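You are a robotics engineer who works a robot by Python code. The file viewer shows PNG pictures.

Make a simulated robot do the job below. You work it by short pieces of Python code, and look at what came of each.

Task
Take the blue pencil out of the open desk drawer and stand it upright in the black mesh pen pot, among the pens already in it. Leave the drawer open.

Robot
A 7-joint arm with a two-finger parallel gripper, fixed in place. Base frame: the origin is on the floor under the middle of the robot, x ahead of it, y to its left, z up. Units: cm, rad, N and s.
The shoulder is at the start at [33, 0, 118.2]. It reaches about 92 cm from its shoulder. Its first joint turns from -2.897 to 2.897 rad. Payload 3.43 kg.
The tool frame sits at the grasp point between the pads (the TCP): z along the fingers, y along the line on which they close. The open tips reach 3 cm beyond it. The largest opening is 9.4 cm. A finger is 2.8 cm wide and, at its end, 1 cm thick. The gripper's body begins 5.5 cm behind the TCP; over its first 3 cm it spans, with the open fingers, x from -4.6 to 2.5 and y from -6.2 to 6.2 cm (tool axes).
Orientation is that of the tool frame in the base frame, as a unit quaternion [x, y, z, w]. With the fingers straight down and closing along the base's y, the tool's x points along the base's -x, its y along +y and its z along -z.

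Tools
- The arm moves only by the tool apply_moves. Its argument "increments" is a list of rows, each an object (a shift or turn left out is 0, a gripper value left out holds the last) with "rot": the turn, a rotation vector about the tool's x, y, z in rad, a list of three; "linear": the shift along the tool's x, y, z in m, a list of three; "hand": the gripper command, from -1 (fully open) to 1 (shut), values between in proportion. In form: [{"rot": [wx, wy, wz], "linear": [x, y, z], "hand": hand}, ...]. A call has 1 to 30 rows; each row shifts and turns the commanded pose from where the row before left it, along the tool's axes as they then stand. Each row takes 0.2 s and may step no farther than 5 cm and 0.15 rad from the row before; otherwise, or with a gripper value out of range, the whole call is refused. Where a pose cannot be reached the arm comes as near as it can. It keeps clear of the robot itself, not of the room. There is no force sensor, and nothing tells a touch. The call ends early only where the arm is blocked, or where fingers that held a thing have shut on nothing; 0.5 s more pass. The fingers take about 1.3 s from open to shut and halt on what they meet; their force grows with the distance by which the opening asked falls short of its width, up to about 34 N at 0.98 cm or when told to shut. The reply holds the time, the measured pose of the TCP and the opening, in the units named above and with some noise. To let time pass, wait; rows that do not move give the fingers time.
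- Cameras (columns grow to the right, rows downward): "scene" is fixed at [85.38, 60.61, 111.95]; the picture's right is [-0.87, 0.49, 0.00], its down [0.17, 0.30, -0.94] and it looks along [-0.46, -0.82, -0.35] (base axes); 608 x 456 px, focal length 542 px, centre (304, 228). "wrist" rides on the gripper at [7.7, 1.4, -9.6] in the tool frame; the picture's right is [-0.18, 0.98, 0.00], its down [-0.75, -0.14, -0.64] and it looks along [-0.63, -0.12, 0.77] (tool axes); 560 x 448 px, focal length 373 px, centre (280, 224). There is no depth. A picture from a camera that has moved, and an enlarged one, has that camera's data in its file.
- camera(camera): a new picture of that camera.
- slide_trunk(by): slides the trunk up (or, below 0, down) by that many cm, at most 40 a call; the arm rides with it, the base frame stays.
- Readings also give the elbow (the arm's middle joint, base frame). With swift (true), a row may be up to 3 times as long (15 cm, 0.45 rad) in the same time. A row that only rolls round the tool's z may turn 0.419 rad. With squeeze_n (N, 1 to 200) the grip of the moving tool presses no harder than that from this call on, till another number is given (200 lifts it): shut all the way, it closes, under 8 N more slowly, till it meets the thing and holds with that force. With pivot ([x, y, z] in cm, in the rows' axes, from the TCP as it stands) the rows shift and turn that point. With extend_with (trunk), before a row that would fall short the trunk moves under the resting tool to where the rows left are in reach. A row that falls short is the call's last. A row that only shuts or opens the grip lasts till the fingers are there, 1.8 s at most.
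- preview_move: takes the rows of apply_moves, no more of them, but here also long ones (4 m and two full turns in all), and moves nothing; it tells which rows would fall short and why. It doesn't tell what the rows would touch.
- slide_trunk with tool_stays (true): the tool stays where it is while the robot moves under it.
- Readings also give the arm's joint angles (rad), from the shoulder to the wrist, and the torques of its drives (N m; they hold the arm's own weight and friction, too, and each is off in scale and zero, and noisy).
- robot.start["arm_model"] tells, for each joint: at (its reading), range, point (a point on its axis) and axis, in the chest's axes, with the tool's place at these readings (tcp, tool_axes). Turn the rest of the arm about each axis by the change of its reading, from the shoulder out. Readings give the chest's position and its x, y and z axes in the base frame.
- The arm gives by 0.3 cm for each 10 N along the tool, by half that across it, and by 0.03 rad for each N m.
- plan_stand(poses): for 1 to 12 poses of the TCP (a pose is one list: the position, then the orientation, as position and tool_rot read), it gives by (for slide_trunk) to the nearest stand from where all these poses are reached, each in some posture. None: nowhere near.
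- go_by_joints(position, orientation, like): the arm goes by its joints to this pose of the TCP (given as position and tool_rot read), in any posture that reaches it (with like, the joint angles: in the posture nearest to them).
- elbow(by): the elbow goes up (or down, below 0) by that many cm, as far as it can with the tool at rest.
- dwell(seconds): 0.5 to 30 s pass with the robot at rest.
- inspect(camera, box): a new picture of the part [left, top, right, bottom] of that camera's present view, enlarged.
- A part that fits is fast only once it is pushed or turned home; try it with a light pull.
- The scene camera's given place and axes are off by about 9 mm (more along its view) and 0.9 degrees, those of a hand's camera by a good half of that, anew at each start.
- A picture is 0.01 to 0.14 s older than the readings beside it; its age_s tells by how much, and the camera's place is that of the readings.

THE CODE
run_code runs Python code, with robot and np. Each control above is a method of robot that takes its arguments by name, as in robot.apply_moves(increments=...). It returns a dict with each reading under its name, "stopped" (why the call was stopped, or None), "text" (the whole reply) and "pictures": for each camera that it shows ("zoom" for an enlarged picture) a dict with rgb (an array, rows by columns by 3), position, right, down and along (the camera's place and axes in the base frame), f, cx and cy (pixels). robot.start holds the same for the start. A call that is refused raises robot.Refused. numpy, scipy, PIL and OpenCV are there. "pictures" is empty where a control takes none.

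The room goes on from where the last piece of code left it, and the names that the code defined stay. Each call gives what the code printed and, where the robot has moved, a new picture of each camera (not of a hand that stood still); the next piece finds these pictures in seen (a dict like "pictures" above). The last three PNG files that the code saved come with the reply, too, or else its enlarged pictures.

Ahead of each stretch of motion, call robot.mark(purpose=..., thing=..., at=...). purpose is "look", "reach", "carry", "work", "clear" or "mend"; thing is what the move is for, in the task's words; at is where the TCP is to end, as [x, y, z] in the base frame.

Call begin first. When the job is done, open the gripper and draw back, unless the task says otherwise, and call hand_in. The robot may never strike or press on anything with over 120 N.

Request:
begin()

```text
The code runs in /workdir/runs/start0.
t: 0.0
position: [65.32, 4.05, 105.53]
tool_rot: [-0.001, 1.0, 0.0, 0.0]
grip_width: 9.4
joint angles: [0.929, 1.581, -1.335, 2.175, -1.426, 1.758, -1.881]
joint torques: [-1.25, 13.16, 9.09, -1.21, 0.41, 0.28, -0.09]
elbow: [57.98, -27.55, 119.71]
trunk travel left (down, up): [-37.7, 23.3]
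chest position: [32.97, 0.04, 118.18]
chest axes: [[1.0, 0.0, -0.0002], [0.0, 1.0, 0.0], [0.0002, 0.0, 1.0]]
at 0 s; pictures: scene, wrist
```

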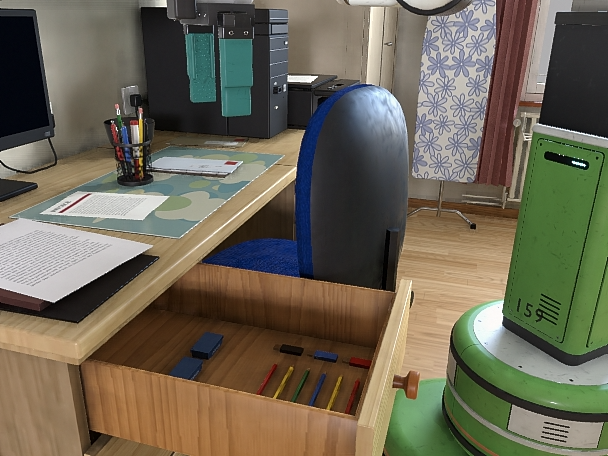

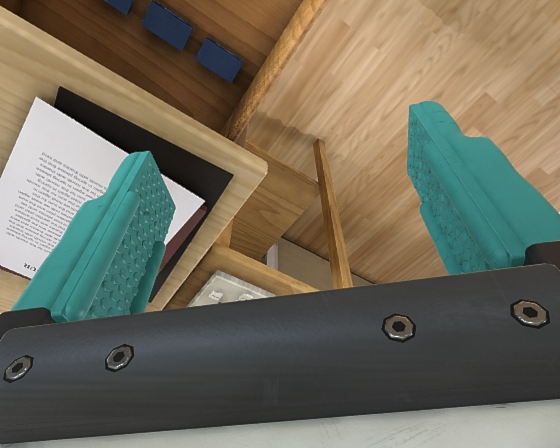

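```python
print(robot.start.keys())
print(robot.start['arm_model'])
for k,p in robot.start['pictures'].items():
    print(k,{a:b for a,b in p.items() if a!='rgb'})
a=robot.inspect(camera='scene',box=[230,320,400,440])
b=robot.inspect(camera='scene',box=[80,90,200,200])
print(a['text'])
```

```text
dict_keys(['stopped', 'text', 't', 'position', 'tool_rot', 'grip_width', 'joint angles', 'joint torques', 'elbow', 'trunk travel left (down, up)', 'chest position', 'chest axes', 'pictures', 'arm_model'])
{'at': [0.92921, 1.58109, -1.33448, 2.17416, -1.42646, 1.75807, -1.88216], 'range': [[-2.86234, 2.86234], [-1.15192, 2.16421], [-2.56563, 2.56563], [0.03491, 2.56563], [-2.86234, 2.86234], [-2.00713, 2.00713], [-3.00197, 3.00197]], 'point': [[-0.02, 0.0, 10.03], [-0.02, 0.0, 0.03], [6.64, -8.91, 0.14], [25.1, -27.53, 1.29], [31.77, -18.91, 3.79], [32.34, 3.99, 7.97], [32.34, 3.99, 0.97]], 'axis': [[0.0002, 0.0, -1.0], [-0.8011, -0.5985, -0.0001], [0.5985, -0.8011, 0.0104], [-0.1937, -0.1321, 0.9721], [0.3005, 0.9353, 0.187], [-0.952, 0.306, -0.0002], [0.0004, 0.0006, -1.0]], 'slides': [False, False, False, False, False, False, False], 'tcp': [32.35, 4.0, -12.53], 'tool_axes': [[-1.0, -0.0005, -0.0004], [-0.0005, 1.0, 0.0006], [0.0004, 0.0006, -1.0]]}
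scene {'position': array([ 85.38,  60.61, 111.95]), 'right': array([-0.8743,  0.4854,  0.    ]), 'down': array([ 0.1687,  0.3038, -0.9377]), 'along': array([-0.4551, -0.8198, -0.3475]), 'f': 541.7, 'cx': 304.0, 'cy': 228.0, 'age_s': 0.063}
wrist {'position': array([ 57.8 ,   5.42, 115.25]), 'right': array([1.827e-01, 9.832e-01, 6.000e-04]), 'down': array([ 0.7543, -0.1406,  0.6412]), 'along': array([ 0.6305, -0.1167, -0.7673]), 'f': 373.3, 'cx': 280.0, 'cy': 224.0, 'age_s': 0.039}
3.58 times; it has an f, cx and cy of its own
at 0 s; pictures: 002_zoom.png, 003_zoom.png
```

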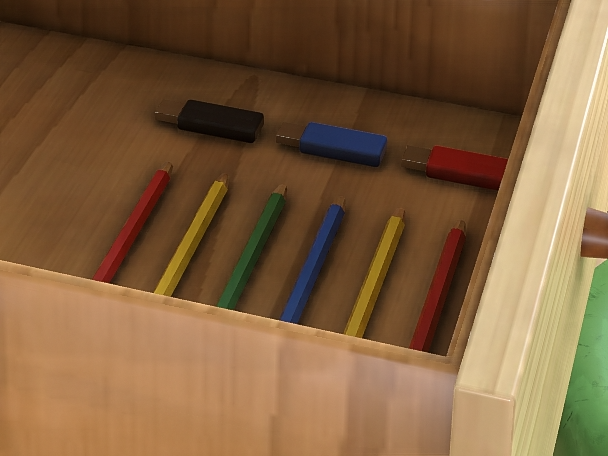

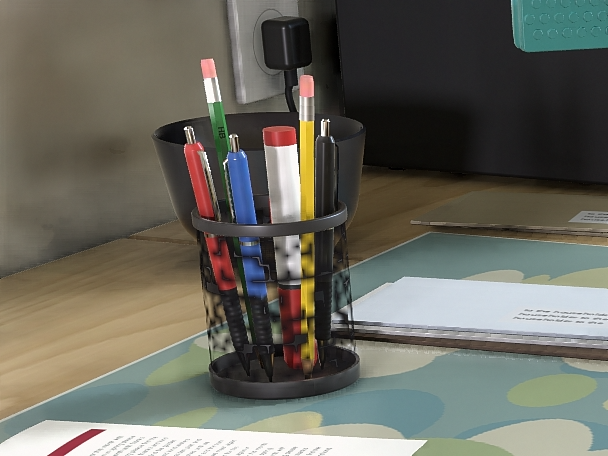

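```python
from scipy.spatial.transform import Rotation as R
from PIL import Image, ImageDraw
def ray(p,u,v):
    d=p['along']+p['right']*(u-p['cx'])/p['f']+p['down']*(v-p['cy'])/p['f']
    return np.array(p['position'],float), d/np.linalg.norm(d)
def onz(p,u,v,z):
    o,d=ray(p,u,v); return o+d*(z-o[2])/d[2]
def tri(*obs):
    A=np.zeros((3,3));b=np.zeros(3);rs=[]
    for p,u,v in obs:
        o,d=ray(p,u,v);M=np.eye(3)-np.outer(d,d);A+=M;b+=M@o;rs.append((o,M))
    x=np.linalg.solve(A,b)
    return x,[round(float(np.linalg.norm(M@(x-o))),2) for o,M in rs]
def proj(p,X):
    d=np.array(X,float)-p['position'];z=d@p['along']
    return np.array([p['cx']+p['f']*(d@p['right'])/z,p['cy']+p['f']*(d@p['down'])/z])
np.set_printoptions(precision=2,suppress=True)
S0=robot.start['pictures']['scene'];W0=robot.start['pictures']['wrist']
Zpen=a['pictures']['zoom'];Zpot=b['pictures']['zoom']
c=robot.inspect(camera='scene',box=[20,250,280,445])
d=robot.inspect(camera='wrist',box=[60,0,360,240])
e=robot.inspect(camera='scene',box=[180,230,460,456])
```

```text
at 0 s; pictures: 004_zoom.png, 005_zoom.png, 006_zoom.png
```

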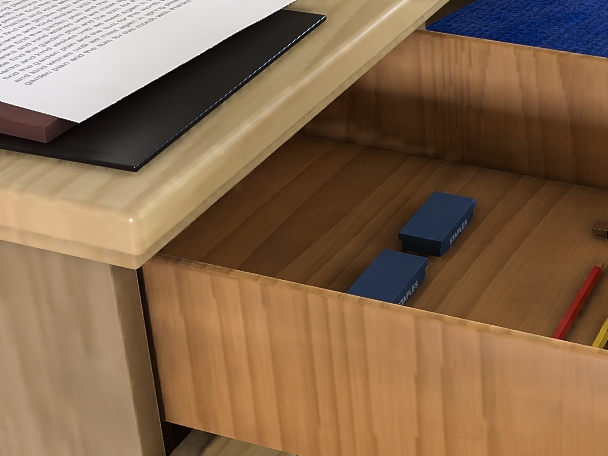

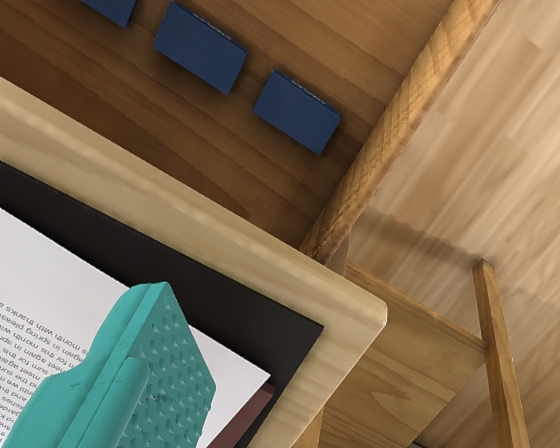

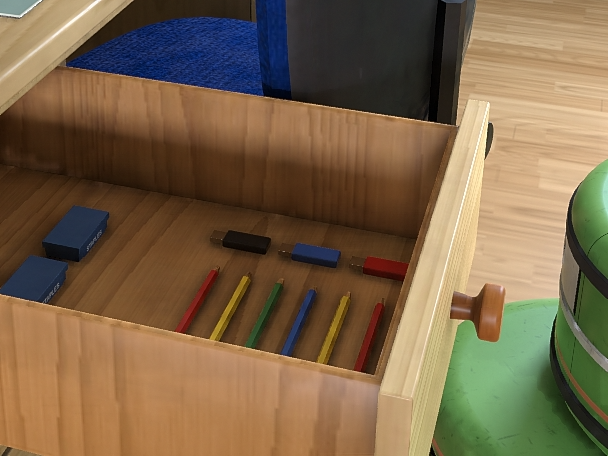

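```python
C=c['pictures']['zoom'];D=d['pictures']['zoom'];E=e['pictures']['zoom']
print('folder corner',tri((C,136,167),(D,323,326)))
print('desk corner',tri((C,132,220),(D,384,320)))
print('paper corner',tri((C,79,122),(D,270,374)))
print('staple1 corner',tri((C,442,240),(D,127,27)), tri((C,398,233),(D,127,27)))
print('staple2 corner',tri((C,385,249),(D,153,43)), tri((C,427,258),(D,172,3)))
for z in (74,76,78,80):
    print(z,'pot base',onz(Zpot,285,376,z),'desk edge',onz(S0,80,347,z),onz(S0,280,163,z))
for z in (70,72,74,76):
    print(z,'drawer',onz(E,62,67,z),onz(E,456,127,z),onz(E,378,380,z),onz(E,0,296,z),onz(C,150,257,z))
for z in (58,60,62,64,66):
    print(z,'pencil',onz(Zpen,342,199,z),onz(Zpen,290,320,z))
```

```text
folder corner (array([80.88, -4.67, 77.35]), [0.46, 0.46])
desk corner (array([81.7 , -0.86, 76.45]), [0.46, 0.46])
paper corner (array([83.07, -8.72, 78.67]), [0.49, 0.49])
staple1 corner (array([ 62.96, -14.57,  61.97]), [1.27, 1.27]) (array([ 64.31, -15.37,  62.12]), [0.29, 0.29])
staple2 corner (array([ 65.61, -14.13,  61.94]), [0.33, 0.33]) (array([ 63.49, -11.85,  61.9 ]), [0.21, 0.21])
74 pot base [ 57.13 -81.9   74.  ] desk edge [81.51 -4.79 74.  ] [ 14.87 -81.15  74.  ]
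76 pot base [ 58.62 -74.39  76.  ] desk edge [81.71 -1.34 76.  ] [ 18.58 -73.68  76.  ]
78 pot base [ 60.11 -66.88  78.  ] desk edge [81.91  2.11 78.  ] [ 22.3  -66.21  78.  ]
80 pot base [ 61.6  -59.37  80.  ] desk edge [82.12  5.55 80.  ] [ 26.02 -58.74  80.  ]
70 drawer [ 56.99 -31.13  70.  ] [32.26 -3.38 70.  ] [55.58 19.35 70.  ] [72.1   1.17 70.  ] [81.07 -8.08 70.  ]
72 drawer [ 58.35 -26.76  72.  ] [34.8  -0.33 72.  ] [57.   21.32 72.  ] [72.74  4.   72.  ] [81.28 -4.8  72.  ]
74 drawer [ 59.7  -22.39  74.  ] [37.33  2.72 74.  ] [58.42 23.28 74.  ] [73.37  6.84 74.  ] [81.48 -1.53 74.  ]
76 drawer [ 61.05 -18.01  76.  ] [39.86  5.77 76.  ] [59.84 25.25 76.  ] [74.    9.67 76.  ] [81.69  1.75 76.  ]
58 pencil [45.12 -4.48 58.  ] [51.52  1.83 58.  ]
60 pencil [46.62 -2.06 60.  ] [52.78  4.01 60.  ]
62 pencil [48.11  0.35 62.  ] [54.03  6.19 62.  ]
64 pencil [49.6   2.76 64.  ] [55.29  8.37 64.  ]
66 pencil [51.09  5.18 66.  ] [56.54 10.55 66.  ]
at 0 s; pictures: none, as the robot has not moved
```

```python
am=robot.start['arm_model']
Q0=np.array(am['at']);PT=np.array(am['point']);AX=np.array(am['axis']);AX/=np.linalg.norm(AX,axis=1)[:,None];RG=np.array(am['range'])
TCP0=np.array(am['tcp']);TA0=np.array(am['tool_axes']).T
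def fk(q,chest=np.array([32.97,0.04,118.18])):
    Rm=np.eye(3);t=np.zeros(3);pts=[]
    for i in range(7):
        pts.append(Rm@PT[i]+t+chest)
        Ri=R.from_rotvec(AX[i]*(q[i]-Q0[i])).as_matrix()
        t=t+Rm@(PT[i]-Ri@PT[i]);Rm=Rm@Ri
    return Rm@TCP0+t+chest,Rm@TA0,np.array(pts)
from scipy.optimize import least_squares
def ik(p,Rm,q0,chest=np.array([32.97,0.04,118.18]),w=0.3):
    def f(q):
        a,b,_=fk(q,chest)
        return np.r_[a-p,30*R.from_matrix(b@Rm.T).as_rotvec(),w*(q-q0)]
    s=least_squares(f,np.clip(q0,RG[:,0]+1e-3,RG[:,1]-1e-3),bounds=(RG[:,0],RG[:,1]))
    return s.x,np.linalg.norm(s.fun[:6])
for z in (59,60,61,62,63):
    print(z,'floor far edge',onz(E,410,238,z),onz(E,100,182,z))
print(proj(S0,[65.32,4.05+4.7,102.53]),proj(S0,[65.32,4.05-4.7,102.53]))
g=robot.inspect(camera='scene',box=[140,0,300,120])
h=robot.inspect(camera='scene',box=[200,60,520,300])
i_=robot.inspect(camera='scene',box=[275,350,365,420])
```

```text
59 floor far edge [34.98 -5.31 59.  ] [ 55.2  -27.56  59.  ]
60 floor far edge [35.93 -4.06 60.  ] [ 55.77 -25.89  60.  ]
61 floor far edge [36.89 -2.82 61.  ] [ 56.34 -24.23  61.  ]
62 floor far edge [37.84 -1.57 62.  ] [ 56.91 -22.56  62.  ]
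63 floor far edge [38.79 -0.33 63.  ] [ 57.48 -20.9   63.  ]
[228.7  126.34] [198.49 114.15]
at 0 s; pictures: 007_zoom.png, 008_zoom.png, 009_zoom.png
```

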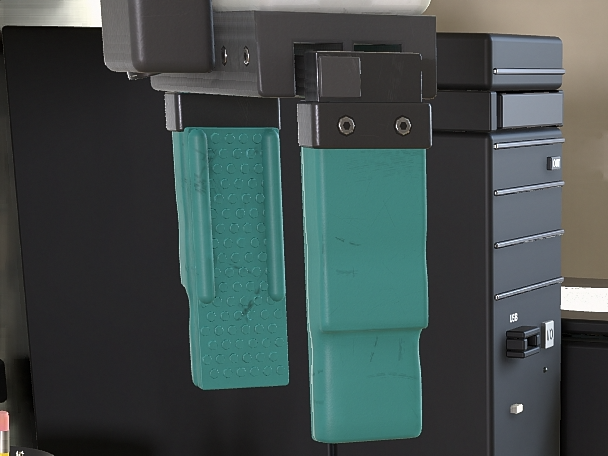

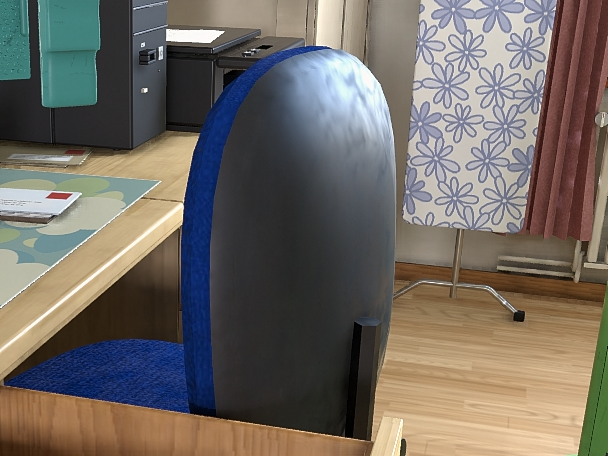

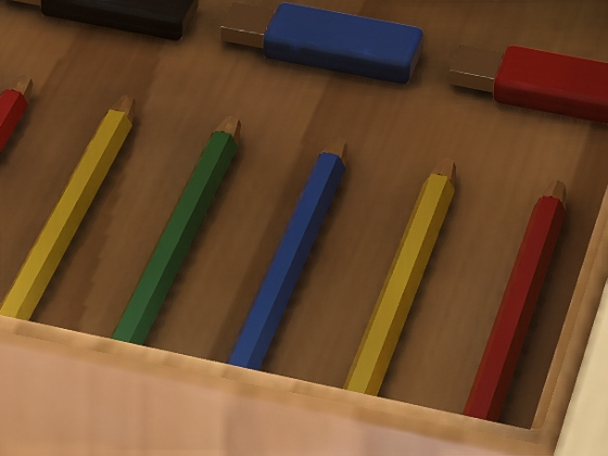

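```python
state=dict(robot.start)
def pose(s=None):
    s=s or state
    return np.array(s['position'],float),R.from_quat(s['tool_rot']).as_matrix()
def frame(x,z):
    z=np.array(z,float);z/=np.linalg.norm(z);x=np.array(x,float);x-=z*(x@z);x/=np.linalg.norm(x)
    return np.c_[x,np.cross(z,x),z]
def hand_for(w): return float(np.clip(1-2*w/9.4,-1,1))
def rows_from(poses,p0,R0,hands=None):
    rows=[];p,Rm=p0,R0
    for k,(p1,R1) in enumerate(poses):
        r={'linear':(Rm.T@(p1-p)/100).tolist(),'rot':R.from_matrix(Rm.T@R1).as_rotvec().tolist()}
        if hands is not None and hands[k] is not None: r['hand']=hands[k]
        rows.append(r);p,Rm=p1,R1
    return rows
def ease(n,a=0.25):
    t=(np.arange(n)+0.5)/n;v=np.minimum(1,np.minimum(t,1-t)/a);s=np.cumsum(v);return s/s[-1]
def line(p0,R0,p1,R1,n):
    rv=R.from_matrix(R0.T@R1).as_rotvec()
    return [(p0+(np.array(p1)-p0)*s,R0@R.from_rotvec(rv*s).as_matrix()) for s in ease(n)]
p0,R0=pose()
print('pencil dir',onz(Zpen,290,320,61)-onz(Zpen,337,208,61))
Rg=frame([0.73,0.68,0],[0,0,-1])
P1=np.array([59,9.5,84.])
path=line(p0,R0,P1,Rg,22)
rows=rows_from(path,p0,R0,[hand_for(9.4+(2.8-9.4)*min(1,(k+1)/12)) for k in range(22)])
print(max(np.linalg.norm(r['rot']) for r in rows))
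print(robot.preview_move(increments=rows)['text'])
q=Q0.copy()
for p,Rm in path: q,e_=ik(p,Rm,q)
print(q,e_,fk(q)[2][3])
for p,Rm in line(P1,Rg,[57,7.5,63.5],Rg,8): q,e_=ik(p,Rm,q)
print(q,e_,fk(q)[2][3])
for p,Rm in line(np.array([57,7.5,63.5]),Rg,[57,7.5,90],Rg,8): q,e_=ik(p,Rm,q)
qs=q.copy()
for az in (-110,-90,-70,-50,-30,0):
    q=qs.copy();Rp=frame([0,0,1],[np.cos(np.radians(az)),np.sin(np.radians(az)),0])
    T=np.array([59,-73,106])-2.7*Rp[:,2]
    for p,Rm in line(np.array([57,7.5,90]),Rg,T,Rp,25): q,e_=ik(p,Rm,q)
    print(az,q,round(e_,2),fk(q)[2][3],fk(q)[2][5], np.linalg.norm(R.from_matrix(Rg.T@Rp).as_rotvec()))
    for p,Rm in line(T,Rp,T-[0,0,15],Rp,6): q,e_=ik(p,Rm,q)
    print('   ',q,round(e_,2),fk(q)[2][3],fk(q)[2][5])
```

```text
pencil dir [5.51 5.5  0.  ]
0.14467058751444153
every row is in reach
[ 0.89  1.11 -1.77  2.28 -2.05  1.73  0.65] 6.502766839668542e-05 [ 56.41 -23.3  101.03]
[ 1.03  0.95 -2.22  1.94 -2.4   1.32  0.48] 0.00013953814308854633 [ 50.44 -23.22  94.89]
-110 [ 1.43  1.7  -2.01  1.11 -2.83  1.51  1.9 ] 0.0 [ 41.35 -36.14 121.56] [ 66.94 -51.2  106.  ] 2.8095569272810788
    [ 1.27  1.45 -2.19  0.78 -2.86  1.39  2.09] 0.0 [ 46.78 -33.94 111.51] [ 66.94 -51.2   91.  ]
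-90 [ 1.48  1.92 -2.34  1.39 -2.81  1.23  2.24] 0.0 [ 38.81 -35.32 128.48] [ 59.01 -49.8  106.  ] 2.5695590318286112
    [ 1.31  1.64 -2.57  1.13 -2.86  1.23  2.45] 0.26 [ 44.48 -35.42 117.65] [ 59.22 -49.79  91.16]
-70 [ 1.21  0.63  0.19  1.49 -2.86  0.57 -0.35] 0.0 [ 40.9  -23.36  90.29] [ 51.06 -51.2  106.01] 2.3393792482753084
    [ 1.43  0.52 -0.16  1.18 -2.59  0.13 -0.47] 0.0 [ 36.55 -21.33  87.86] [ 51.06 -51.2   91.01]
-50 [ 2.05  1.16 -1.3   1.27 -2.11  0.12  0.07] 0.0 [ 20.36 -32.18 104.31] [ 44.09 -55.23 106.01] 2.1245675520264853
    [ 1.98  1.11 -1.57  1.01 -2.2  -0.25  0.22] 0.0 [ 23.09 -31.89 101.68] [ 44.09 -55.23  91.01]
-30 [ 1.89  1.   -1.02  0.99 -0.88  0.58 -1.43] 0.0 [ 25.78 -31.57  99.78] [ 38.91 -61.4  106.  ] 1.932166431976503
    [ 1.72  0.84 -0.86  0.67 -0.7   0.73 -1.91] 0.0 [ 31.3  -29.28  95.23] [ 38.91 -61.4   91.  ]
0 [ 1.63  1.46 -2.57  0.38  1.02  1.38 -2.  ] 2.12 [ 32.91 -36.57 111.12] [ 35.76 -70.47 106.4 ] 1.7053411023208114
    [ 1.63  1.27 -2.57  0.38  1.02  1.32 -2.19] 5.33 [ 32.95 -34.54 104.26] [ 35.76 -66.94  93.19]
at 0 s; pictures: scene, wrist
```

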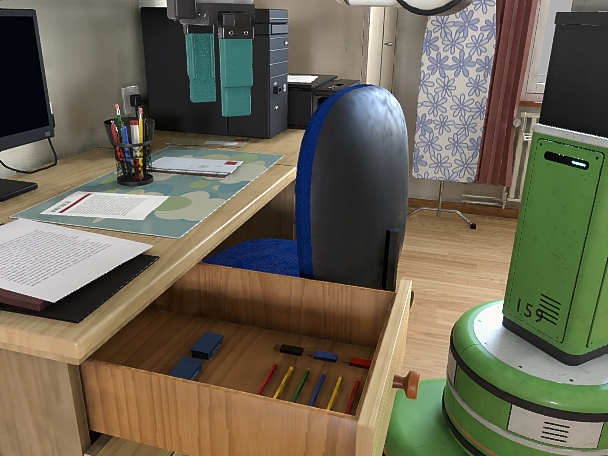

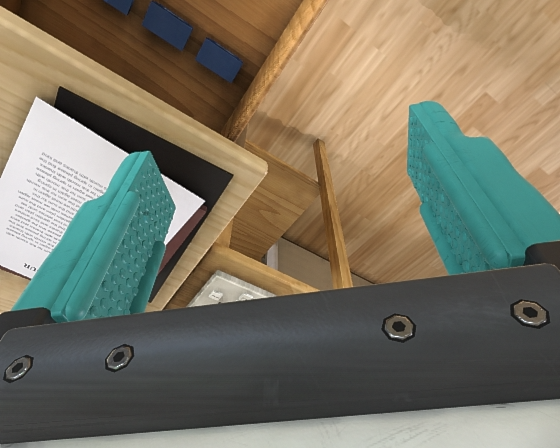

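```python
log=[]
def go(rows,**kw):
    global state
    r=robot.apply_moves(increments=rows,**kw)
    state=r;log.append(r)
    print(r['text']);
    if r['stopped']: print('STOPPED',r['stopped'])
    return r
Rg=frame([0.72,0.69,0],[0,0,-1])
P1=np.array([58.5,9.0,87.])
path=line(p0,R0,P1,Rg,22)
rows=rows_from(path,p0,R0,[hand_for(9.4+(2.4-9.4)*min(1,(k+1)/14)) for k in range(22)])
robot.mark(purpose='reach',thing='blue pencil',at=P1.tolist())
r1=go(rows)
```

```text
t: 4.7
position: [58.5, 8.95, 87.09]
tool_rot: [0.928, 0.372, 0.001, -0.003]
grip_width: 2.39
joint angles: [0.855, 1.276, -1.768, 2.33, -1.916, 1.628, 0.73]
joint torques: [-1.16, 11.64, 8.35, 2.21, 0.37, 0.37, -0.05]
elbow: [58.79, -24.03, 106.54]
joints allow a turn about the tool's z of: [2.443, -4.014]
trunk travel left (down, up): [-37.7, 23.3]
chest position: [32.97, 0.04, 118.19]
chest axes: [[1.0, 0.0, -0.0002], [0.0, 1.0, 0.0], [0.0002, 0.0, 1.0]]
at 5 s; pictures: scene, wrist
```

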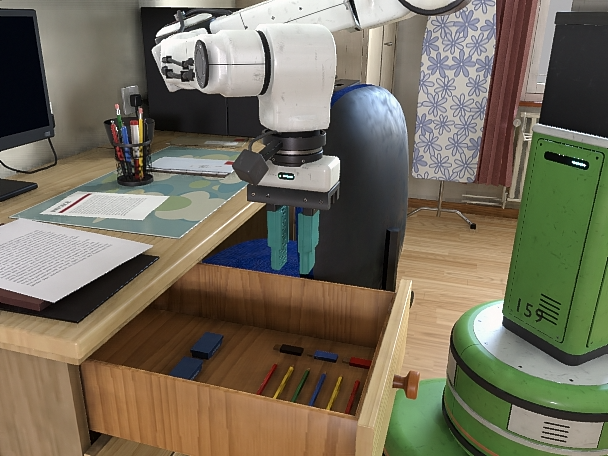

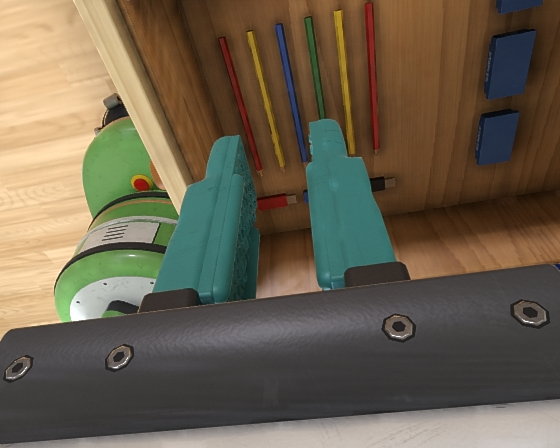

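```python
W1=seen['wrist'];S1=seen['scene']
W1a=robot.inspect(camera='wrist',box=[190,0,420,184])['pictures']['zoom']
W1b=robot.inspect(camera='wrist',box=[340,0,560,210])['pictures']['zoom']
S1a=robot.inspect(camera='scene',box=[190,120,400,285])['pictures']['zoom']
print({k:v for k,v in W1.items() if k!='rgb'})
```

```text
{'position': array([65.02, 13.  , 96.69]), 'right': array([ 0.55, -0.84, -0.01]), 'down': array([-0.64, -0.42,  0.64]), 'along': array([-0.54, -0.34, -0.77]), 'f': 373.3, 'cx': 280.0, 'cy': 224.0, 'age_s': 0.022}
at 5 s; pictures: 014_zoom.png, 015_zoom.png, 016_zoom.png
```

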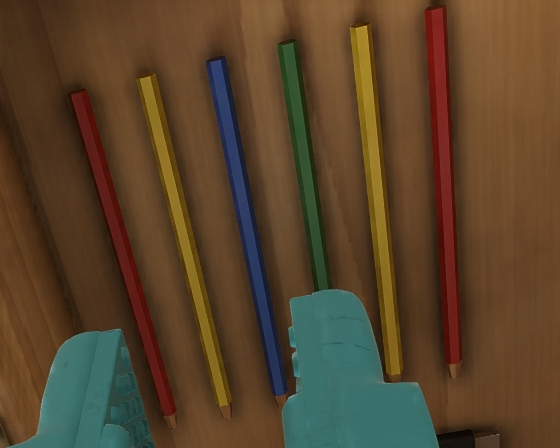

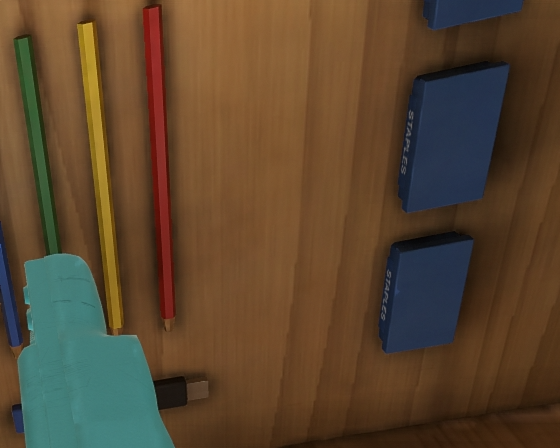

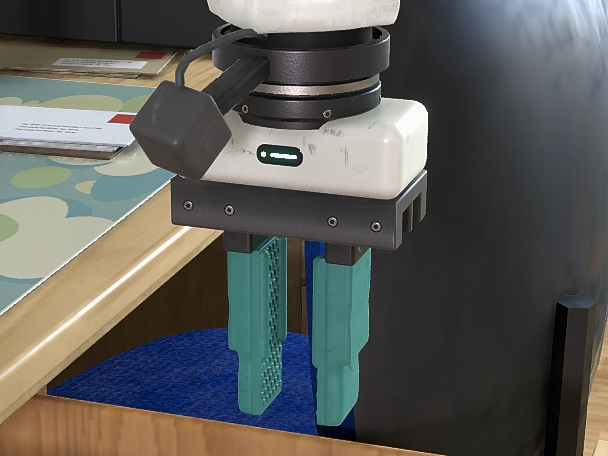

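```python
print('B desk near',tri((D,230,94),(W1b,508,63)))
print('B desk far',tri((D,153,43),(W1b,485,200)))
print('A desk near',tri((D,127,27),(W1b,473,236)))
print('C desk far',tri((D,254,110),(W1b,522,9)))
Zp2=i_['pictures']['zoom']
print('red tip',tri((Zp2,561,181),(W1a,173,430)))
print('yel tip',tri((Zp2,451,159),(W1a,228,419)))
print('red2 tip',tri((Zp2,29,76),(W1a,455,379)))
for z in (60,60.5,61,61.5): print(z,onz(W1a,216,60,z),onz(W1a,280,395,z))
W1c=robot.inspect(camera='wrist',box=[240,135,410,225])['pictures']['zoom']
W1d=robot.inspect(camera='wrist',box=[430,70,555,170])['pictures']['zoom']
S1b=robot.inspect(camera='scene',box=[150,320,251,396])['pictures']['zoom']
```

```text
B desk near (array([ 70.54, -10.99,  58.46]), [0.36, 0.36])
B desk far (array([ 66.24, -15.31,  58.65]), [0.47, 0.47])
A desk near (array([ 64.92, -16.97,  57.97]), [0.39, 0.39])
C desk far (array([72.  , -9.52, 58.63]), [0.41, 0.41])
red tip (array([43.76,  2.47, 60.43]), [0.54, 0.54])
yel tip (array([45.83,  0.77, 60.74]), [0.56, 0.56])
red2 tip (array([53.74, -5.81, 61.99]), [0.4, 0.4])
60 [58.51  9.17 60.  ] [48.44 -0.87 60.  ]
60.5 [58.59  9.23 60.5 ] [48.67 -0.68 60.5 ]
61 [58.68  9.28 61.  ] [48.89 -0.49 61.  ]
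61.5 [58.77  9.33 61.5 ] [49.12 -0.3  61.5 ]
at 5 s; pictures: 017_zoom.png, 018_zoom.png, 019_zoom.png
```

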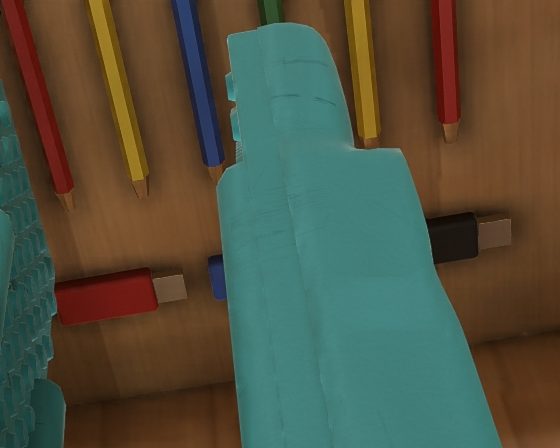

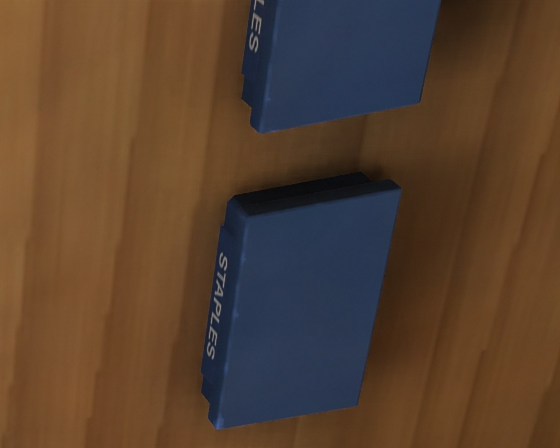

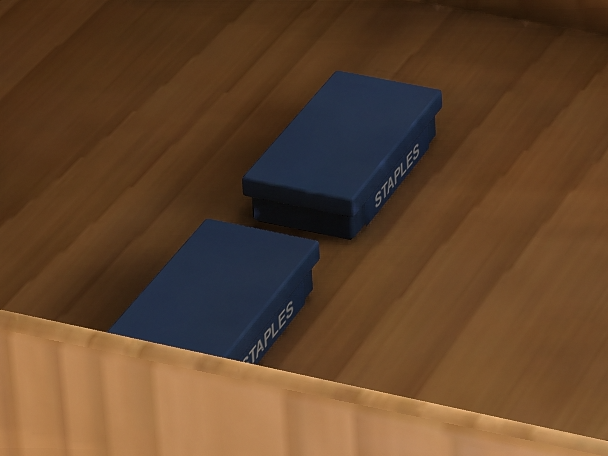

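```python
G0=g['pictures']['zoom']
pose0=pose(robot.start);pose1=pose(r1)
# obs: name -> list of (pic, kind, toolpose, u, v)
def sc(p,u,v,tp=None): return (p,'s',tp,u,v)
def wr(p,tp,u,v): return (p,'w',tp,u,v)
OBS={
'folder':[sc(C,136,167),wr(D,pose0,323,326)],
'paper':[sc(C,79,122),wr(D,pose0,270,374)],
'Adn':[sc(S1b,243,179),wr(D,pose0,127,27),wr(W1d,pose1,400,187)],
'Adf':[sc(S1b,336,71),wr(W1d,pose1,358,405)],
'Alf':[sc(S1b,441,91),wr(W1d,pose1,218,429)],
'Aln':[sc(S1b,355,199),wr(W1d,pose1,244,217)],
'Bdf':[sc(S1b,206,219),wr(D,pose0,153,43),wr(W1d,pose1,420,102)],
'Blf':[sc(S1b,318,241),wr(D,pose0,172,4),wr(W1d,pose1,261,132)],
'Bdn':[wr(D,pose0,230,94),wr(W1b,pose1,508,63)],
'Cdf':[wr(D,pose0,254,110),wr(W1b,pose1,522,9)],
'redtip':[sc(Zp2,561,182),wr(W1c,pose1,70,209)],
'yeltip':[sc(Zp2,451,160),wr(W1c,pose1,143,195)],
'red2tip':[sc(Zp2,29,77),wr(W1c,pose1,450,141)],
'usbr1':[sc(Zp2,449,69),wr(W1c,pose1,183,274)],
'usbr2':[sc(Zp2,456,43),wr(W1c,pose1,187,299)],
'usbk1':[sc(Zpen,153,117),wr(W1c,pose1,510,218)],
}
scr_w=[(530,313),(399,327),(119,357),(18,368)];scr_s=[(188,205),(229,210),(332,221),(376,226)]
def corr(p,kind,tp,cal):
    if kind=='s': dt=cal[0:3];dR=R.from_rotvec(cal[3:6]).as_matrix()
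    else: dt=tp[1]@cal[6:9];dR=R.from_rotvec(tp[1]@cal[9:12]).as_matrix()
    o={k:p[k] for k in('f','cx','cy')};o['position']=p['position']+dt
    for k in('right','down','along'):o[k]=dR@p[k]
    return o
def ba(OBS,extra=None,same_z=()):
    names=list(OBS);X0=np.array([tri(*[(p,u,v) for p,k,tp,u,v in OBS[n]])[0] for n in names])
    def f(x):
        cal=x[:12];sx,sz,ya,yb=x[12:16];X=dict(zip(names,x[16:].reshape(-1,3)))
        r=list(cal/np.r_[[0.6]*3,[0.01]*3,[0.3]*3,[0.0055]*3])
        for n in names:
            for p,k,tp,u,v in OBS[n]:
                r+=list((proj(corr(p,k,tp,cal),X[n])-[u,v])/p['f']/(0.0012 if k=='s' else 0.002))
        for j,y in enumerate((ya,yb,-yb,-ya)):
            P=pose1[0]+pose1[1]@[sx,y,sz]
            r+=list((proj(corr(W1,'w',pose1,cal),P)-scr_w[j])/2.0)
            r+=list((proj(corr(S1a,'s',None,cal),P)-scr_s[j])/S1a['f']/0.0015)
        for grp in same_z:
            zs=np.array([X[n][2] for n in grp]);r+=list((zs-zs.mean())/0.05)
        if extra: r+=list(extra(cal,X))
        return np.array(r)
    s=least_squares(f,np.r_[np.zeros(12),2.4,-6.3,4.5,2.5,X0.ravel()])
    cov=np.linalg.inv(s.jac.T@s.jac);sd=np.sqrt(np.diag(cov))
    print('cost',s.cost,len(s.fun));print('cal',np.round(s.x[:16],4).tolist());print('sd',np.round(sd[:16],4).tolist())
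    X=dict(zip(names,s.x[16:].reshape(-1,3)))
    for j,n in enumerate(names): print(n,X[n],sd[16+3*j:19+3*j])
    return s.x[:12],X
SZ=[['Adn','Adf','Alf','Aln','Bdf','Blf','Bdn','Cdf'],['redtip','yeltip','red2tip'],['usbr1','usbr2','usbk1']]
def ex(cal,X):
    # finger ends seen by the scene camera (outer lower edge of near finger, inner lower edge of far finger)
    r=[]
    r+=list((proj(corr(G0,'s',None,cal),pose0[0]+pose0[1]@[0,5.6,3])-[368,441])/G0['f']/0.003)
    r+=list((proj(corr(G0,'s',None,cal),pose0[0]+pose0[1]@[0,-4.75,3])-[244,387])/G0['f']/0.003)
    return r
cal,X=ba(OBS,ex,SZ)
```

```text
cost 8.901436609874084 116
cal [0.1758, 0.0441, -0.3689, 0.016, 0.0033, 0.0087, -0.2139, -0.2142, 0.022, -0.0025, -0.0049, 0.0007, 2.5184, -6.4179, 3.92, 2.1528]
sd [0.3045, 0.3841, 0.2774, 0.0041, 0.0029, 0.0047, 0.1479, 0.0424, 0.1256, 0.0017, 0.0033, 0.004, 0.1686, 0.1433, 0.0721, 0.0433]
folder [81.8  -5.02 75.76] [0.14 0.18 0.31]
paper [84.07 -9.24 77.03] [0.17 0.21 0.31]
Adn [ 64.81 -16.25  59.64] [0.11 0.25 0.47]
Adf [ 60.7  -20.46  59.64] [0.15 0.3  0.47]
Alf [ 58.32 -18.07  59.64] [0.15 0.28 0.47]
Aln [ 62.38 -13.87  59.64] [0.12 0.24 0.47]
Bdf [ 66.22 -14.89  59.63] [0.11 0.24 0.47]
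Blf [ 63.95 -12.5   59.64] [0.1  0.22 0.47]
Bdn [ 70.35 -10.63  59.64] [0.1  0.21 0.47]
Cdf [71.84 -9.27 59.64] [0.1  0.2  0.47]
redtip [42.77  1.64 58.18] [0.24 0.16 0.44]
yeltip [44.74 -0.3  58.19] [0.22 0.16 0.44]
red2tip [52.52 -8.18 58.2 ] [0.16 0.21 0.44]
usbr1 [42.68 -3.54 58.21] [0.25 0.2  0.47]
usbr2 [41.84 -4.38 58.21] [0.26 0.21 0.47]
usbk1 [ 51.42 -12.19  58.2 ] [0.18 0.26 0.47]
at 5 s; pictures: none, as the robot has not moved
```

```python
cs=lambda p:corr(p,'s',None,cal)
cw=lambda p,tp:corr(p,'w',tp,cal)
back=onz(cw(W1a,pose1),216,60,58.3);frontp=onz(cw(W1a,pose1),280,395,58.2)
u=back-frontp;u[2]=0;print(back,frontp,np.linalg.norm(u));u/=np.linalg.norm(u);v=np.array([u[1],-u[0],0]);print(u,np.degrees(np.arctan2(u[1],u[0])))
loc=lambda P:np.array([(P-back)@u,(P-back)@v,P[2]])
for n,(a_,b_) in dict(red=(78,92),yel=(147,76),grn=(288,43),yel2=(361,26),red2=(434,8)).items(): print(n,loc(onz(cw(W1a,pose1),a_,b_,58.3)))
print('tips',loc(X['yeltip']),loc(X['redtip']))
print('far floor edge',loc(onz(cs(E),410,238,57.8)),loc(onz(cs(E),100,182,57.8)))
for z in (70,71,72,73):
    print(z,'far top',loc(onz(cs(E),62,67,z)),loc(onz(cs(E),456,127,z)),'near top inner',loc(onz(cs(Zpen),447,356,z)),loc(onz(cs(Zpen),0,260,z)))
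for z in (72,73,74):
    print(z,'front panel',loc(onz(cs(E),470,99,z)),loc(onz(cs(E),380,392,z)),loc(onz(cw(W1,pose1),100,0,z)),loc(onz(cw(W1,pose1),187,186,z)))
for z in (75,75.5): print('pot',onz(cs(Zpot),285,376,z))
# camera housing
for P in ([7.7,1.4,-9.6],[9.5,1.7,-11.8]):
    print(proj(cs(S1a),pose1[0]+pose1[1]@P))
S1c=robot.inspect(camera='scene',box=[220,125,330,207])['pictures']['zoom']
```

```text
[57.83  8.81 58.3 ] [47.21 -1.76 58.2 ] 14.982266420422677
[0.71 0.71 0.  ] 44.863873177566944
red [-0.   -5.48 58.3 ]
yel [-0.   -2.71 58.3 ]
grn [ 0.01  2.77 58.3 ]
yel2 [ 0.01  5.52 58.3 ]
red2 [ 0.05  8.21 58.3 ]
tips [-15.7   -2.78  58.19] [-15.73  -5.54  58.18]
far floor edge [-25.33  -6.05  57.8 ] [-25.78  23.64  57.8 ]
70 far top [-24.45  26.14  70.  ] [-23.76  -9.39  70.  ] near top inner [ 7.19 -9.02 70.  ] [ 7.02  6.32 70.  ]
71 far top [-22.51  25.1   71.  ] [-21.84  -9.58  71.  ] near top inner [ 8.37 -9.21 71.  ] [ 8.2   5.75 71.  ]
72 far top [-20.57  24.06  72.  ] [-19.91  -9.77  72.  ] near top inner [ 9.55 -9.41 72.  ] [ 9.39  5.19 72.  ]
73 far top [-18.63  23.02  73.  ] [-17.99  -9.96  73.  ] near top inner [10.73 -9.61 73.  ] [10.57  4.62 73.  ]
72 front panel [-25.13 -10.2   72.  ] [10.75 -9.94 72.  ] [ 6.15 -9.11 72.  ] [-7.03 -8.87 72.  ]
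73 front panel [-23.07 -10.38  73.  ] [ 11.9  -10.13  73.  ] [ 6.22 -8.67 73.  ] [-6.42 -8.43 73.  ]
74 front panel [-21.02 -10.56  74.  ] [ 13.05 -10.31  74.  ] [ 6.28 -8.22 74.  ] [-5.82 -7.99 74.  ]
pot [ 60.83 -68.86  75.  ]
pot [ 61.16 -67.09  75.5 ]
[194.17 167.6 ]
[164.1  118.09]
at 5 s; pictures: 020_zoom.png
```

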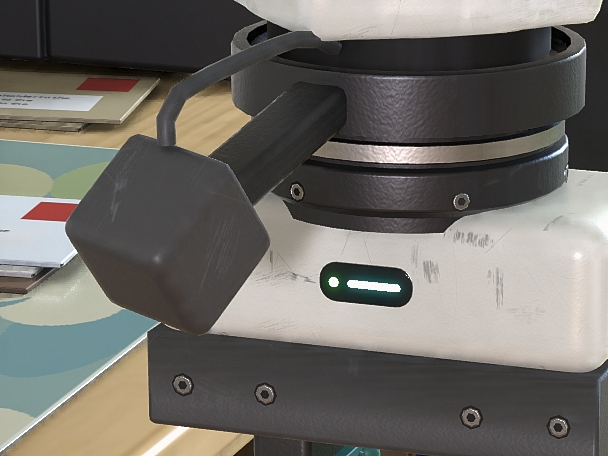

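```python
for z in (68.5,69,69.5,70):
    print(z,'W0 inner',loc(onz(cw(D,pose0),300,247,z)),loc(onz(cw(D,pose0),455,0,z)),'outer',loc(onz(cw(D,pose0),499,0,z)),'scene inner',loc(onz(cs(Zpen),447,356,z)),loc(onz(cs(S1b),0,310,z)),'outer',loc(onz(cs(S1b),0,327,z)))
cr=np.array([-0.1827,0.9832,0]);cd=np.array([-0.7543,-0.1406,-0.6412]);ca=np.array([-0.6305,-0.1167,0.7673]);cp=np.array([7.7,1.4,-9.6])+cal[6:9]
hc={(1,1,1):(128,130),(-1,1,1):(230,163),(-1,-1,1):(165,270),(1,-1,1):(60,231),(-1,1,0):(274,243),(-1,-1,0):(208,341),(1,-1,0):(108,304)}
def hp(x,k): return cp+cr*k[0]*x[0]+cd*k[1]*x[1]-ca*(x[3] if k[2] else x[2])
s=least_squares(lambda x:np.concatenate([proj(cs(S1c),pose1[0]+pose1[1]@hp(x,k))-uv for k,uv in hc.items()]),[1.6,1.6,0,2.6])
print(s.x,s.fun)
HB=np.array([hp(s.x,(a_,b_,c_)) for a_ in(1,-1) for b_ in (1,-1) for c_ in (0,1)]);print(HB)
# chair: rays
for uv in ((297,200),(305,135),(330,97),(360,84),(392,230),(408,170)):
    o,d_=ray(cs(S0),*uv);hn=np.linalg.norm(d_[:2]);print(uv,[o+d_/hn*t for t in (90,105,120)])
_=robot.inspect(camera='scene',box=[290,200,440,330])
_=robot.inspect(camera='wrist',box=[440,200,560,296])
_=robot.inspect(camera='scene',box=[85,100,186,190])
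```

```text
68.5 W0 inner [ 4.24 26.17 68.5 ] [ 4.15  7.32 68.5 ] outer [ 6.26  5.87 68.5 ] scene inner [ 5.42 -8.72 68.5 ] [ 5.1  18.57 68.5 ] outer [ 5.63 18.24 68.5 ]
69 W0 inner [ 4.17 25.92 69.  ] [ 4.08  7.27 69.  ] outer [ 6.17  5.83 69.  ] scene inner [ 6.01 -8.82 69.  ] [ 5.7  18.15 69.  ] outer [ 6.22 17.83 69.  ]
69.5 W0 inner [ 4.1  25.67 69.5 ] [ 4.01  7.22 69.5 ] outer [ 6.08  5.8  69.5 ] scene inner [ 6.6  -8.92 69.5 ] [ 6.29 17.74 69.5 ] outer [ 6.81 17.42 69.5 ]
70 W0 inner [ 4.03 25.42 70.  ] [ 3.94  7.17 70.  ] outer [ 5.99  5.77 70.  ] scene inner [ 7.19 -9.02 70.  ] [ 6.88 17.32 70.  ] outer [ 7.4  17.01 70.  ]
[1.11 1.14 1.   3.14] [-11.06  10.37  -5.14  -8.26   5.38  -9.33   1.56  13.01  -5.17 -11.65
   8.93  -5.86   2.78  13.64]
[[  7.06   2.23 -11.07]
 [  8.41   2.48 -12.71]
 [  8.77   2.55  -9.62]
 [ 10.12   2.8  -11.26]
 [  7.46   0.05 -11.07]
 [  8.81   0.3  -12.71]
 [  9.18   0.37  -9.62]
 [ 10.52   0.62 -11.26]]
(297, 200) [array([ 43.37, -18.84,  82.17]), array([ 36.33, -32.09,  77.27]), array([ 29.3 , -45.34,  72.36])]
(305, 135) [array([ 42.25, -18.24,  93.59]), array([ 35.03, -31.39,  90.59]), array([ 27.81, -44.54,  87.59])]
(330, 97) [array([ 38.79, -16.24,  99.86]), array([ 30.99, -29.06,  97.91]), array([ 23.2 , -41.87,  95.96])]
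(360, 84) [array([ 34.79, -13.66, 102.01]), array([ 26.33, -26.05, 100.41]), array([ 17.87, -38.43,  98.82])]
(392, 230) [array([29.34, -9.63, 77.27]), array([ 19.97, -21.35,  71.55]), array([ 10.61, -33.06,  65.83])]
(408, 170) [array([27.87, -8.42, 88.22]), array([ 18.25, -19.94,  84.33]), array([  8.64, -31.45,  80.44])]
at 5 s; pictures: 021_zoom.png, 022_zoom.png, 023_zoom.png
```

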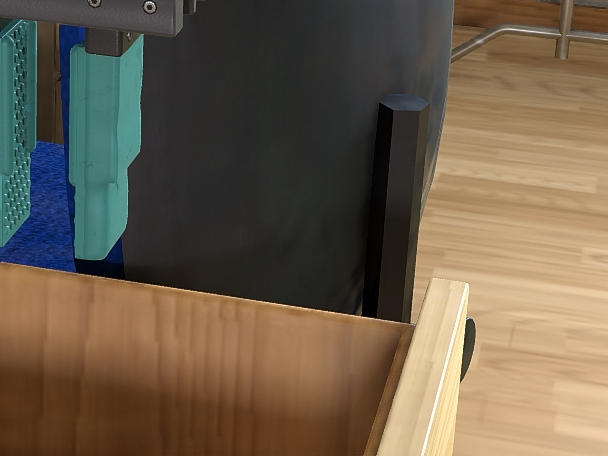

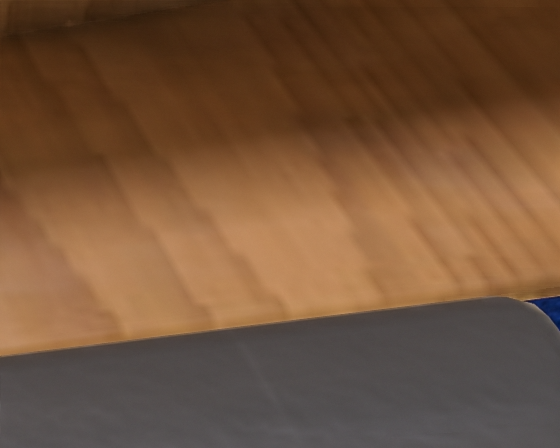

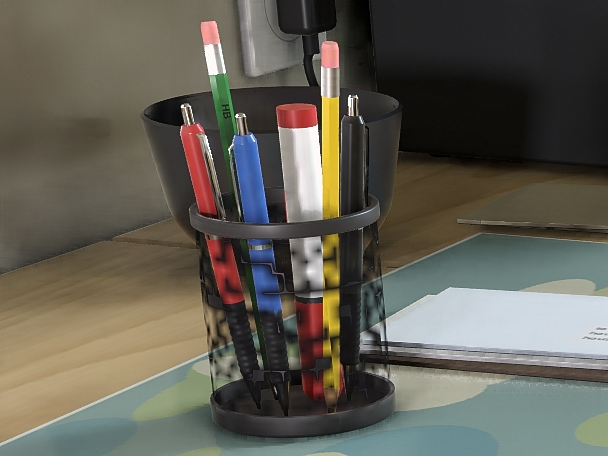

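```python
Rg=frame(u,[0,0,-1])
Gp=back-2.2*u
P2=np.array([Gp[0],Gp[1],66.0])
p0,R0=pose()
rows=rows_from(line(p0,R0,P2,Rg,9),p0,R0,[hand_for(1.8)]*9)
robot.mark(purpose='reach',thing='blue pencil',at=[Gp[0],Gp[1],60.9])
r2=go(rows);pose2=pose(r2)
```

```text
t: 6.9
position: [56.25, 7.2, 65.88]
tool_rot: [0.925, 0.381, 0.0, 0.0]
grip_width: 1.81
joint angles: [0.956, 1.063, -2.238, 2.023, -2.347, 1.293, 0.578]
joint torques: [-0.82, 10.55, 7.27, 4.36, 0.45, 0.26, -0.1]
elbow: [53.36, -23.82, 97.94]
joints allow a turn about the tool's z of: [3.316, -4.189]
trunk travel left (down, up): [-37.7, 23.3]
chest position: [33.0, 0.06, 118.14]
chest axes: [[1.0, 0.0, -0.0002], [0.0, 1.0, 0.0], [0.0002, 0.0, 1.0]]
at 7 s; pictures: scene, wrist
```

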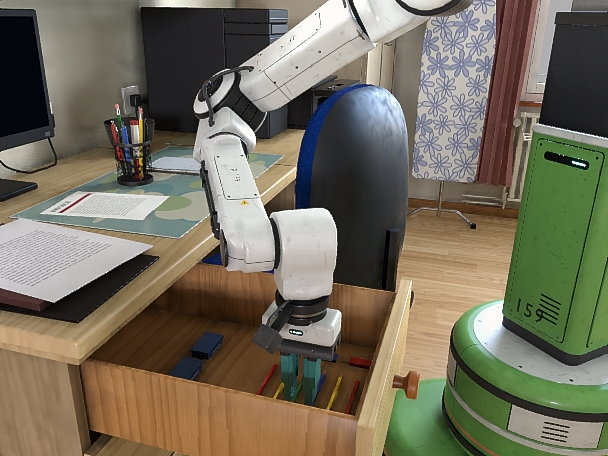

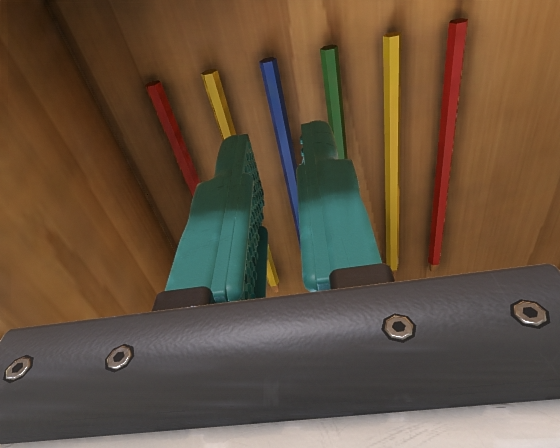

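```python
W2=seen['wrist'];S2=seen['scene']
W2a=robot.inspect(camera='wrist',box=[135,35,305,171])['pictures']['zoom']
W2b=robot.inspect(camera='wrist',box=[290,5,480,157])['pictures']['zoom']
S2a=robot.inspect(camera='scene',box=[235,320,365,418])['pictures']['zoom']
```

```text
at 7 s; pictures: 026_zoom.png, 027_zoom.png, 028_zoom.png
```

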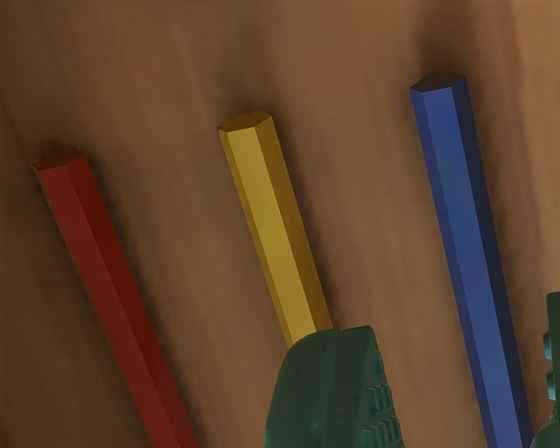

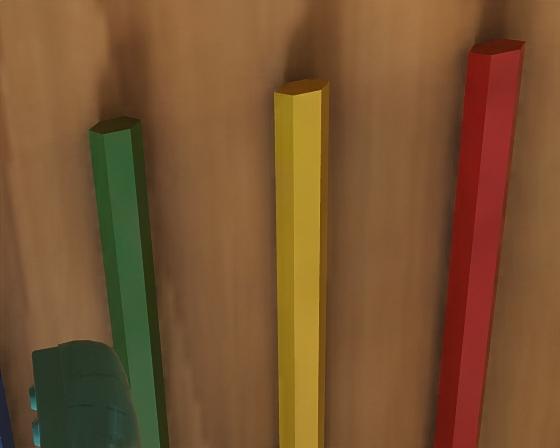

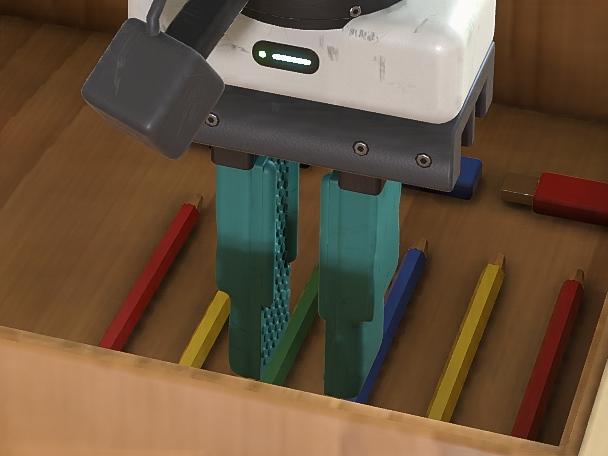

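```python
OBS.update({
'e_red':[wr(W1a,pose1,76,93),wr(W2a,pose2,55,168)],
'e_yel':[wr(W1a,pose1,146,77),wr(W2a,pose2,239,129)],
'e_blue':[wr(W1a,pose1,216,61),wr(W2a,pose2,435,90)],
'e_grn':[wr(W1a,pose1,288,44),wr(W2b,pose2,114,132)],
'e_yel2':[wr(W1a,pose1,361,27),wr(W2b,pose2,306,93)],
'e_red2':[wr(W1a,pose1,436,9),wr(W2b,pose2,500,53)]})
OBS['yeltip'].append(wr(W2,pose2,277,293));OBS['red2tip'].append(wr(W2,pose2,432,270))
SZ2=SZ+[['e_red','e_yel','e_blue','e_grn','e_yel2','e_red2']]
def ex2(cal,X):
    r=ex(cal,X)
    return r
cal,X=ba(OBS,ex2,SZ2)
tipobs=[(W1a,pose1,-1,2.39,121,329),(W2a,pose2,-1,1.81,371,326),(W1c,pose1,1,2.39,228,35),(W2b,pose2,1,1.81,33,351),(W0,pose0,-1,9.4,150,151),(W0,pose0,1,9.4,409,105)]
def ft(x): return np.concatenate([(proj(cw(p,tp),tp[0]+tp[1]@[x[0],x[1]+sg*(w/2+x[3]),x[2]])-[a_,b_])/p['f']*373 for p,tp,sg,w,a_,b_ in tipobs])
s=least_squares(ft,[1.2,0,3,0.1]);print('tip corner x, y centre, z, extra',s.x,s.fun)
print('scene check screws',[proj(cs(S2a),pose2[0]+pose2[1]@[2.52,y,-6.42]) for y in (2.15,-2.15,-3.92)])
ze=X['e_blue'][2]
a1=onz(cw(W2a,pose2),410,88,ze-0.35);a2=onz(cw(W2a,pose2),466,77,ze-0.35);print('width',np.linalg.norm(a1-a2))
for P in ((a1+a2)/2,onz(cw(W2a,pose2),509,446,ze-0.35)): print(P,pose2[1].T@(P-pose2[0]))
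```

```text
cost 19.735330875044827 150
cal [0.1268, 0.2279, 0.1587, 0.0243, 0.001, 0.0093, -0.611, -0.1628, 0.0891, 0.0003, 0.0051, 0.0044, 2.1026, -6.2679, 3.9691, 2.1812]
sd [0.2589, 0.3082, 0.1872, 0.003, 0.0025, 0.0047, 0.0717, 0.0328, 0.1223, 0.0009, 0.0013, 0.0036, 0.109, 0.1287, 0.0636, 0.039]
folder [81.83 -5.2  75.37] [0.11 0.14 0.23]
paper [84.12 -9.44 76.63] [0.14 0.16 0.23]
Adn [ 64.65 -16.65  58.81] [0.1  0.15 0.26]
Adf [ 60.49 -20.82  58.81] [0.12 0.2  0.26]
Alf [ 58.08 -18.41  58.81] [0.12 0.19 0.26]
Aln [ 62.19 -14.21  58.81] [0.1  0.16 0.26]
Bdf [ 66.09 -15.28  58.8 ] [0.1  0.14 0.26]
Blf [ 63.79 -12.85  58.81] [0.09 0.13 0.26]
Bdn [ 70.29 -10.99  58.81] [0.09 0.13 0.26]
Cdf [71.81 -9.62 58.81] [0.09 0.12 0.26]
redtip [42.46  1.65 57.55] [0.12 0.13 0.2 ]
yeltip [44.4  -0.44 57.57] [0.13 0.12 0.2 ]
red2tip [52.34 -8.19 57.55] [0.09 0.15 0.2 ]
usbr1 [42.39 -3.55 57.58] [0.16 0.17 0.26]
usbr2 [41.55 -4.39 57.59] [0.16 0.18 0.26]
usbk1 [ 51.2  -12.26  57.57] [0.13 0.2  0.26]
e_red [53.7  12.83 57.78] [0.1  0.06 0.24]
e_yel [55.68 10.87 57.78] [0.08 0.05 0.24]
e_blue [57.65  8.87 57.78] [0.06 0.05 0.25]
e_grn [59.63  6.88 57.77] [0.05 0.07 0.25]
e_yel2 [61.64  4.87 57.78] [0.04 0.08 0.24]
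e_red2 [63.6   2.91 57.77] [0.05 0.1  0.24]
tip corner x, y centre, z, extra [ 1.09 -0.06  3.18  0.11] [-1.72  0.31 -0.48  2.39 -1.11  0.29 -0.51  2.75  2.38 -2.54  1.45 -3.11]
scene check screws [array([208.26, 122.53]), array([357.6 , 150.07]), array([420.52, 161.67])]
width 0.8024032499440671
[57.66  8.86 57.43] [ 2.17 -0.18  8.45]
[53.37  4.65 57.43] [-3.84 -0.21  8.45]
at 7 s; pictures: none, as the robot has not moved
```

```python
for p in (W0,D,W1,W1a,W1b,W1c,W1d,W2,W2a,W2b): print(np.round(p['position'],3).tolist(),np.round(p['along'],4).tolist(),np.round(p['right'],4).tolist(),p['f'],p['cx'],p['cy'])
print(r1['tool_rot'],r2['tool_rot'])
rr=robot.camera(camera='wrist');print(rr['text'],rr.keys())
```

```text
[57.8, 5.42, 115.25] [0.6305, -0.1167, -0.7673] [0.1827, 0.9832, 0.0006] 373.3 280.0 224.0
[57.8, 5.42, 115.25] [0.6305, -0.1167, -0.7673] [0.1827, 0.9832, 0.0006] 696.7 410.7 418.1
[65.02, 13.0, 96.69] [-0.5383, -0.3447, -0.769] [0.5458, -0.8379, -0.0064] 373.3 280.0 224.0
[65.02, 13.0, 96.69] [-0.5383, -0.3447, -0.769] [0.5458, -0.8379, -0.0064] 908.8 219.1 545.4
[65.02, 13.0, 96.69] [-0.5383, -0.3447, -0.769] [0.5458, -0.8379, -0.0064] 796.3 -37.3 477.9
[65.02, 13.0, 96.69] [-0.5383, -0.3447, -0.769] [0.5458, -0.8379, -0.0064] 1229.5 131.8 368.9
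[65.02, 13.0, 96.69] [-0.5383, -0.3447, -0.769] [0.5458, -0.8379, -0.0064] 1672.2 -672.0 689.9
[62.77, 11.58, 75.65] [-0.5283, -0.361, -0.7685] [0.5625, -0.8268, 0.0018] 373.3 280.0 224.0
[62.77, 11.58, 75.65] [-0.5283, -0.361, -0.7685] [0.5625, -0.8268, 0.0018] 1229.5 477.6 622.6
[62.77, 11.58, 75.65] [-0.5283, -0.361, -0.7685] [0.5625, -0.8268, 0.0018] 1100.1 -29.5 645.5
[0.928, 0.372, 0.001, -0.003] [0.925, 0.381, 0.0, 0.0]
taken dict_keys(['stopped', 'text', 'taken', 'pictures'])
at 7 s; pictures: none, as the robot has not moved
```

```python
for st,Wp in ((robot.start,W0),(r1,W1),(r2,W2)):
    p,Rm,_=fk(np.array(st['joint angles']),np.array([32.98,0.04,118.17]));pm,Rr=pose(st)
    print(np.round(p,2),pm,np.round(R.from_matrix(Rm.T@Rr).as_rotvec(),4).tolist(),'cam in fk',Rm.T@(Wp['position']-p),'in read',Rr.T@(Wp['position']-pm),np.round(Rm.T@Wp['along'],4).tolist(),np.round(Rr.T@Wp['along'],4).tolist())
```

```text
[ 65.29   4.05 105.62] [ 65.32   4.05 105.53] [0.0004, -0.0004, -0.0016] cam in fk [ 7.49  1.38 -9.62] in read [ 7.52  1.39 -9.72] [-0.6307, -0.1173, 0.767] [-0.6303, -0.118, 0.7673]
[58.49  9.01 87.06] [58.5   8.95 87.09] [-0.0012, 0.0004, 0.0009] cam in fk [ 7.52  1.58 -9.61] in read [ 7.55  1.53 -9.58] [-0.6301, -0.1185, 0.7674] [-0.6305, -0.1189, 0.767]
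[56.18  7.21 66.09] [56.25  7.2  65.88] [0.0002, -0.0005, 0.0011] cam in fk [ 7.75  1.55 -9.56] in read [ 7.71  1.48 -9.77] [-0.6295, -0.1167, 0.7682] [-0.6293, -0.1158, 0.7685]
at 7 s; pictures: none, as the robot has not moved
```

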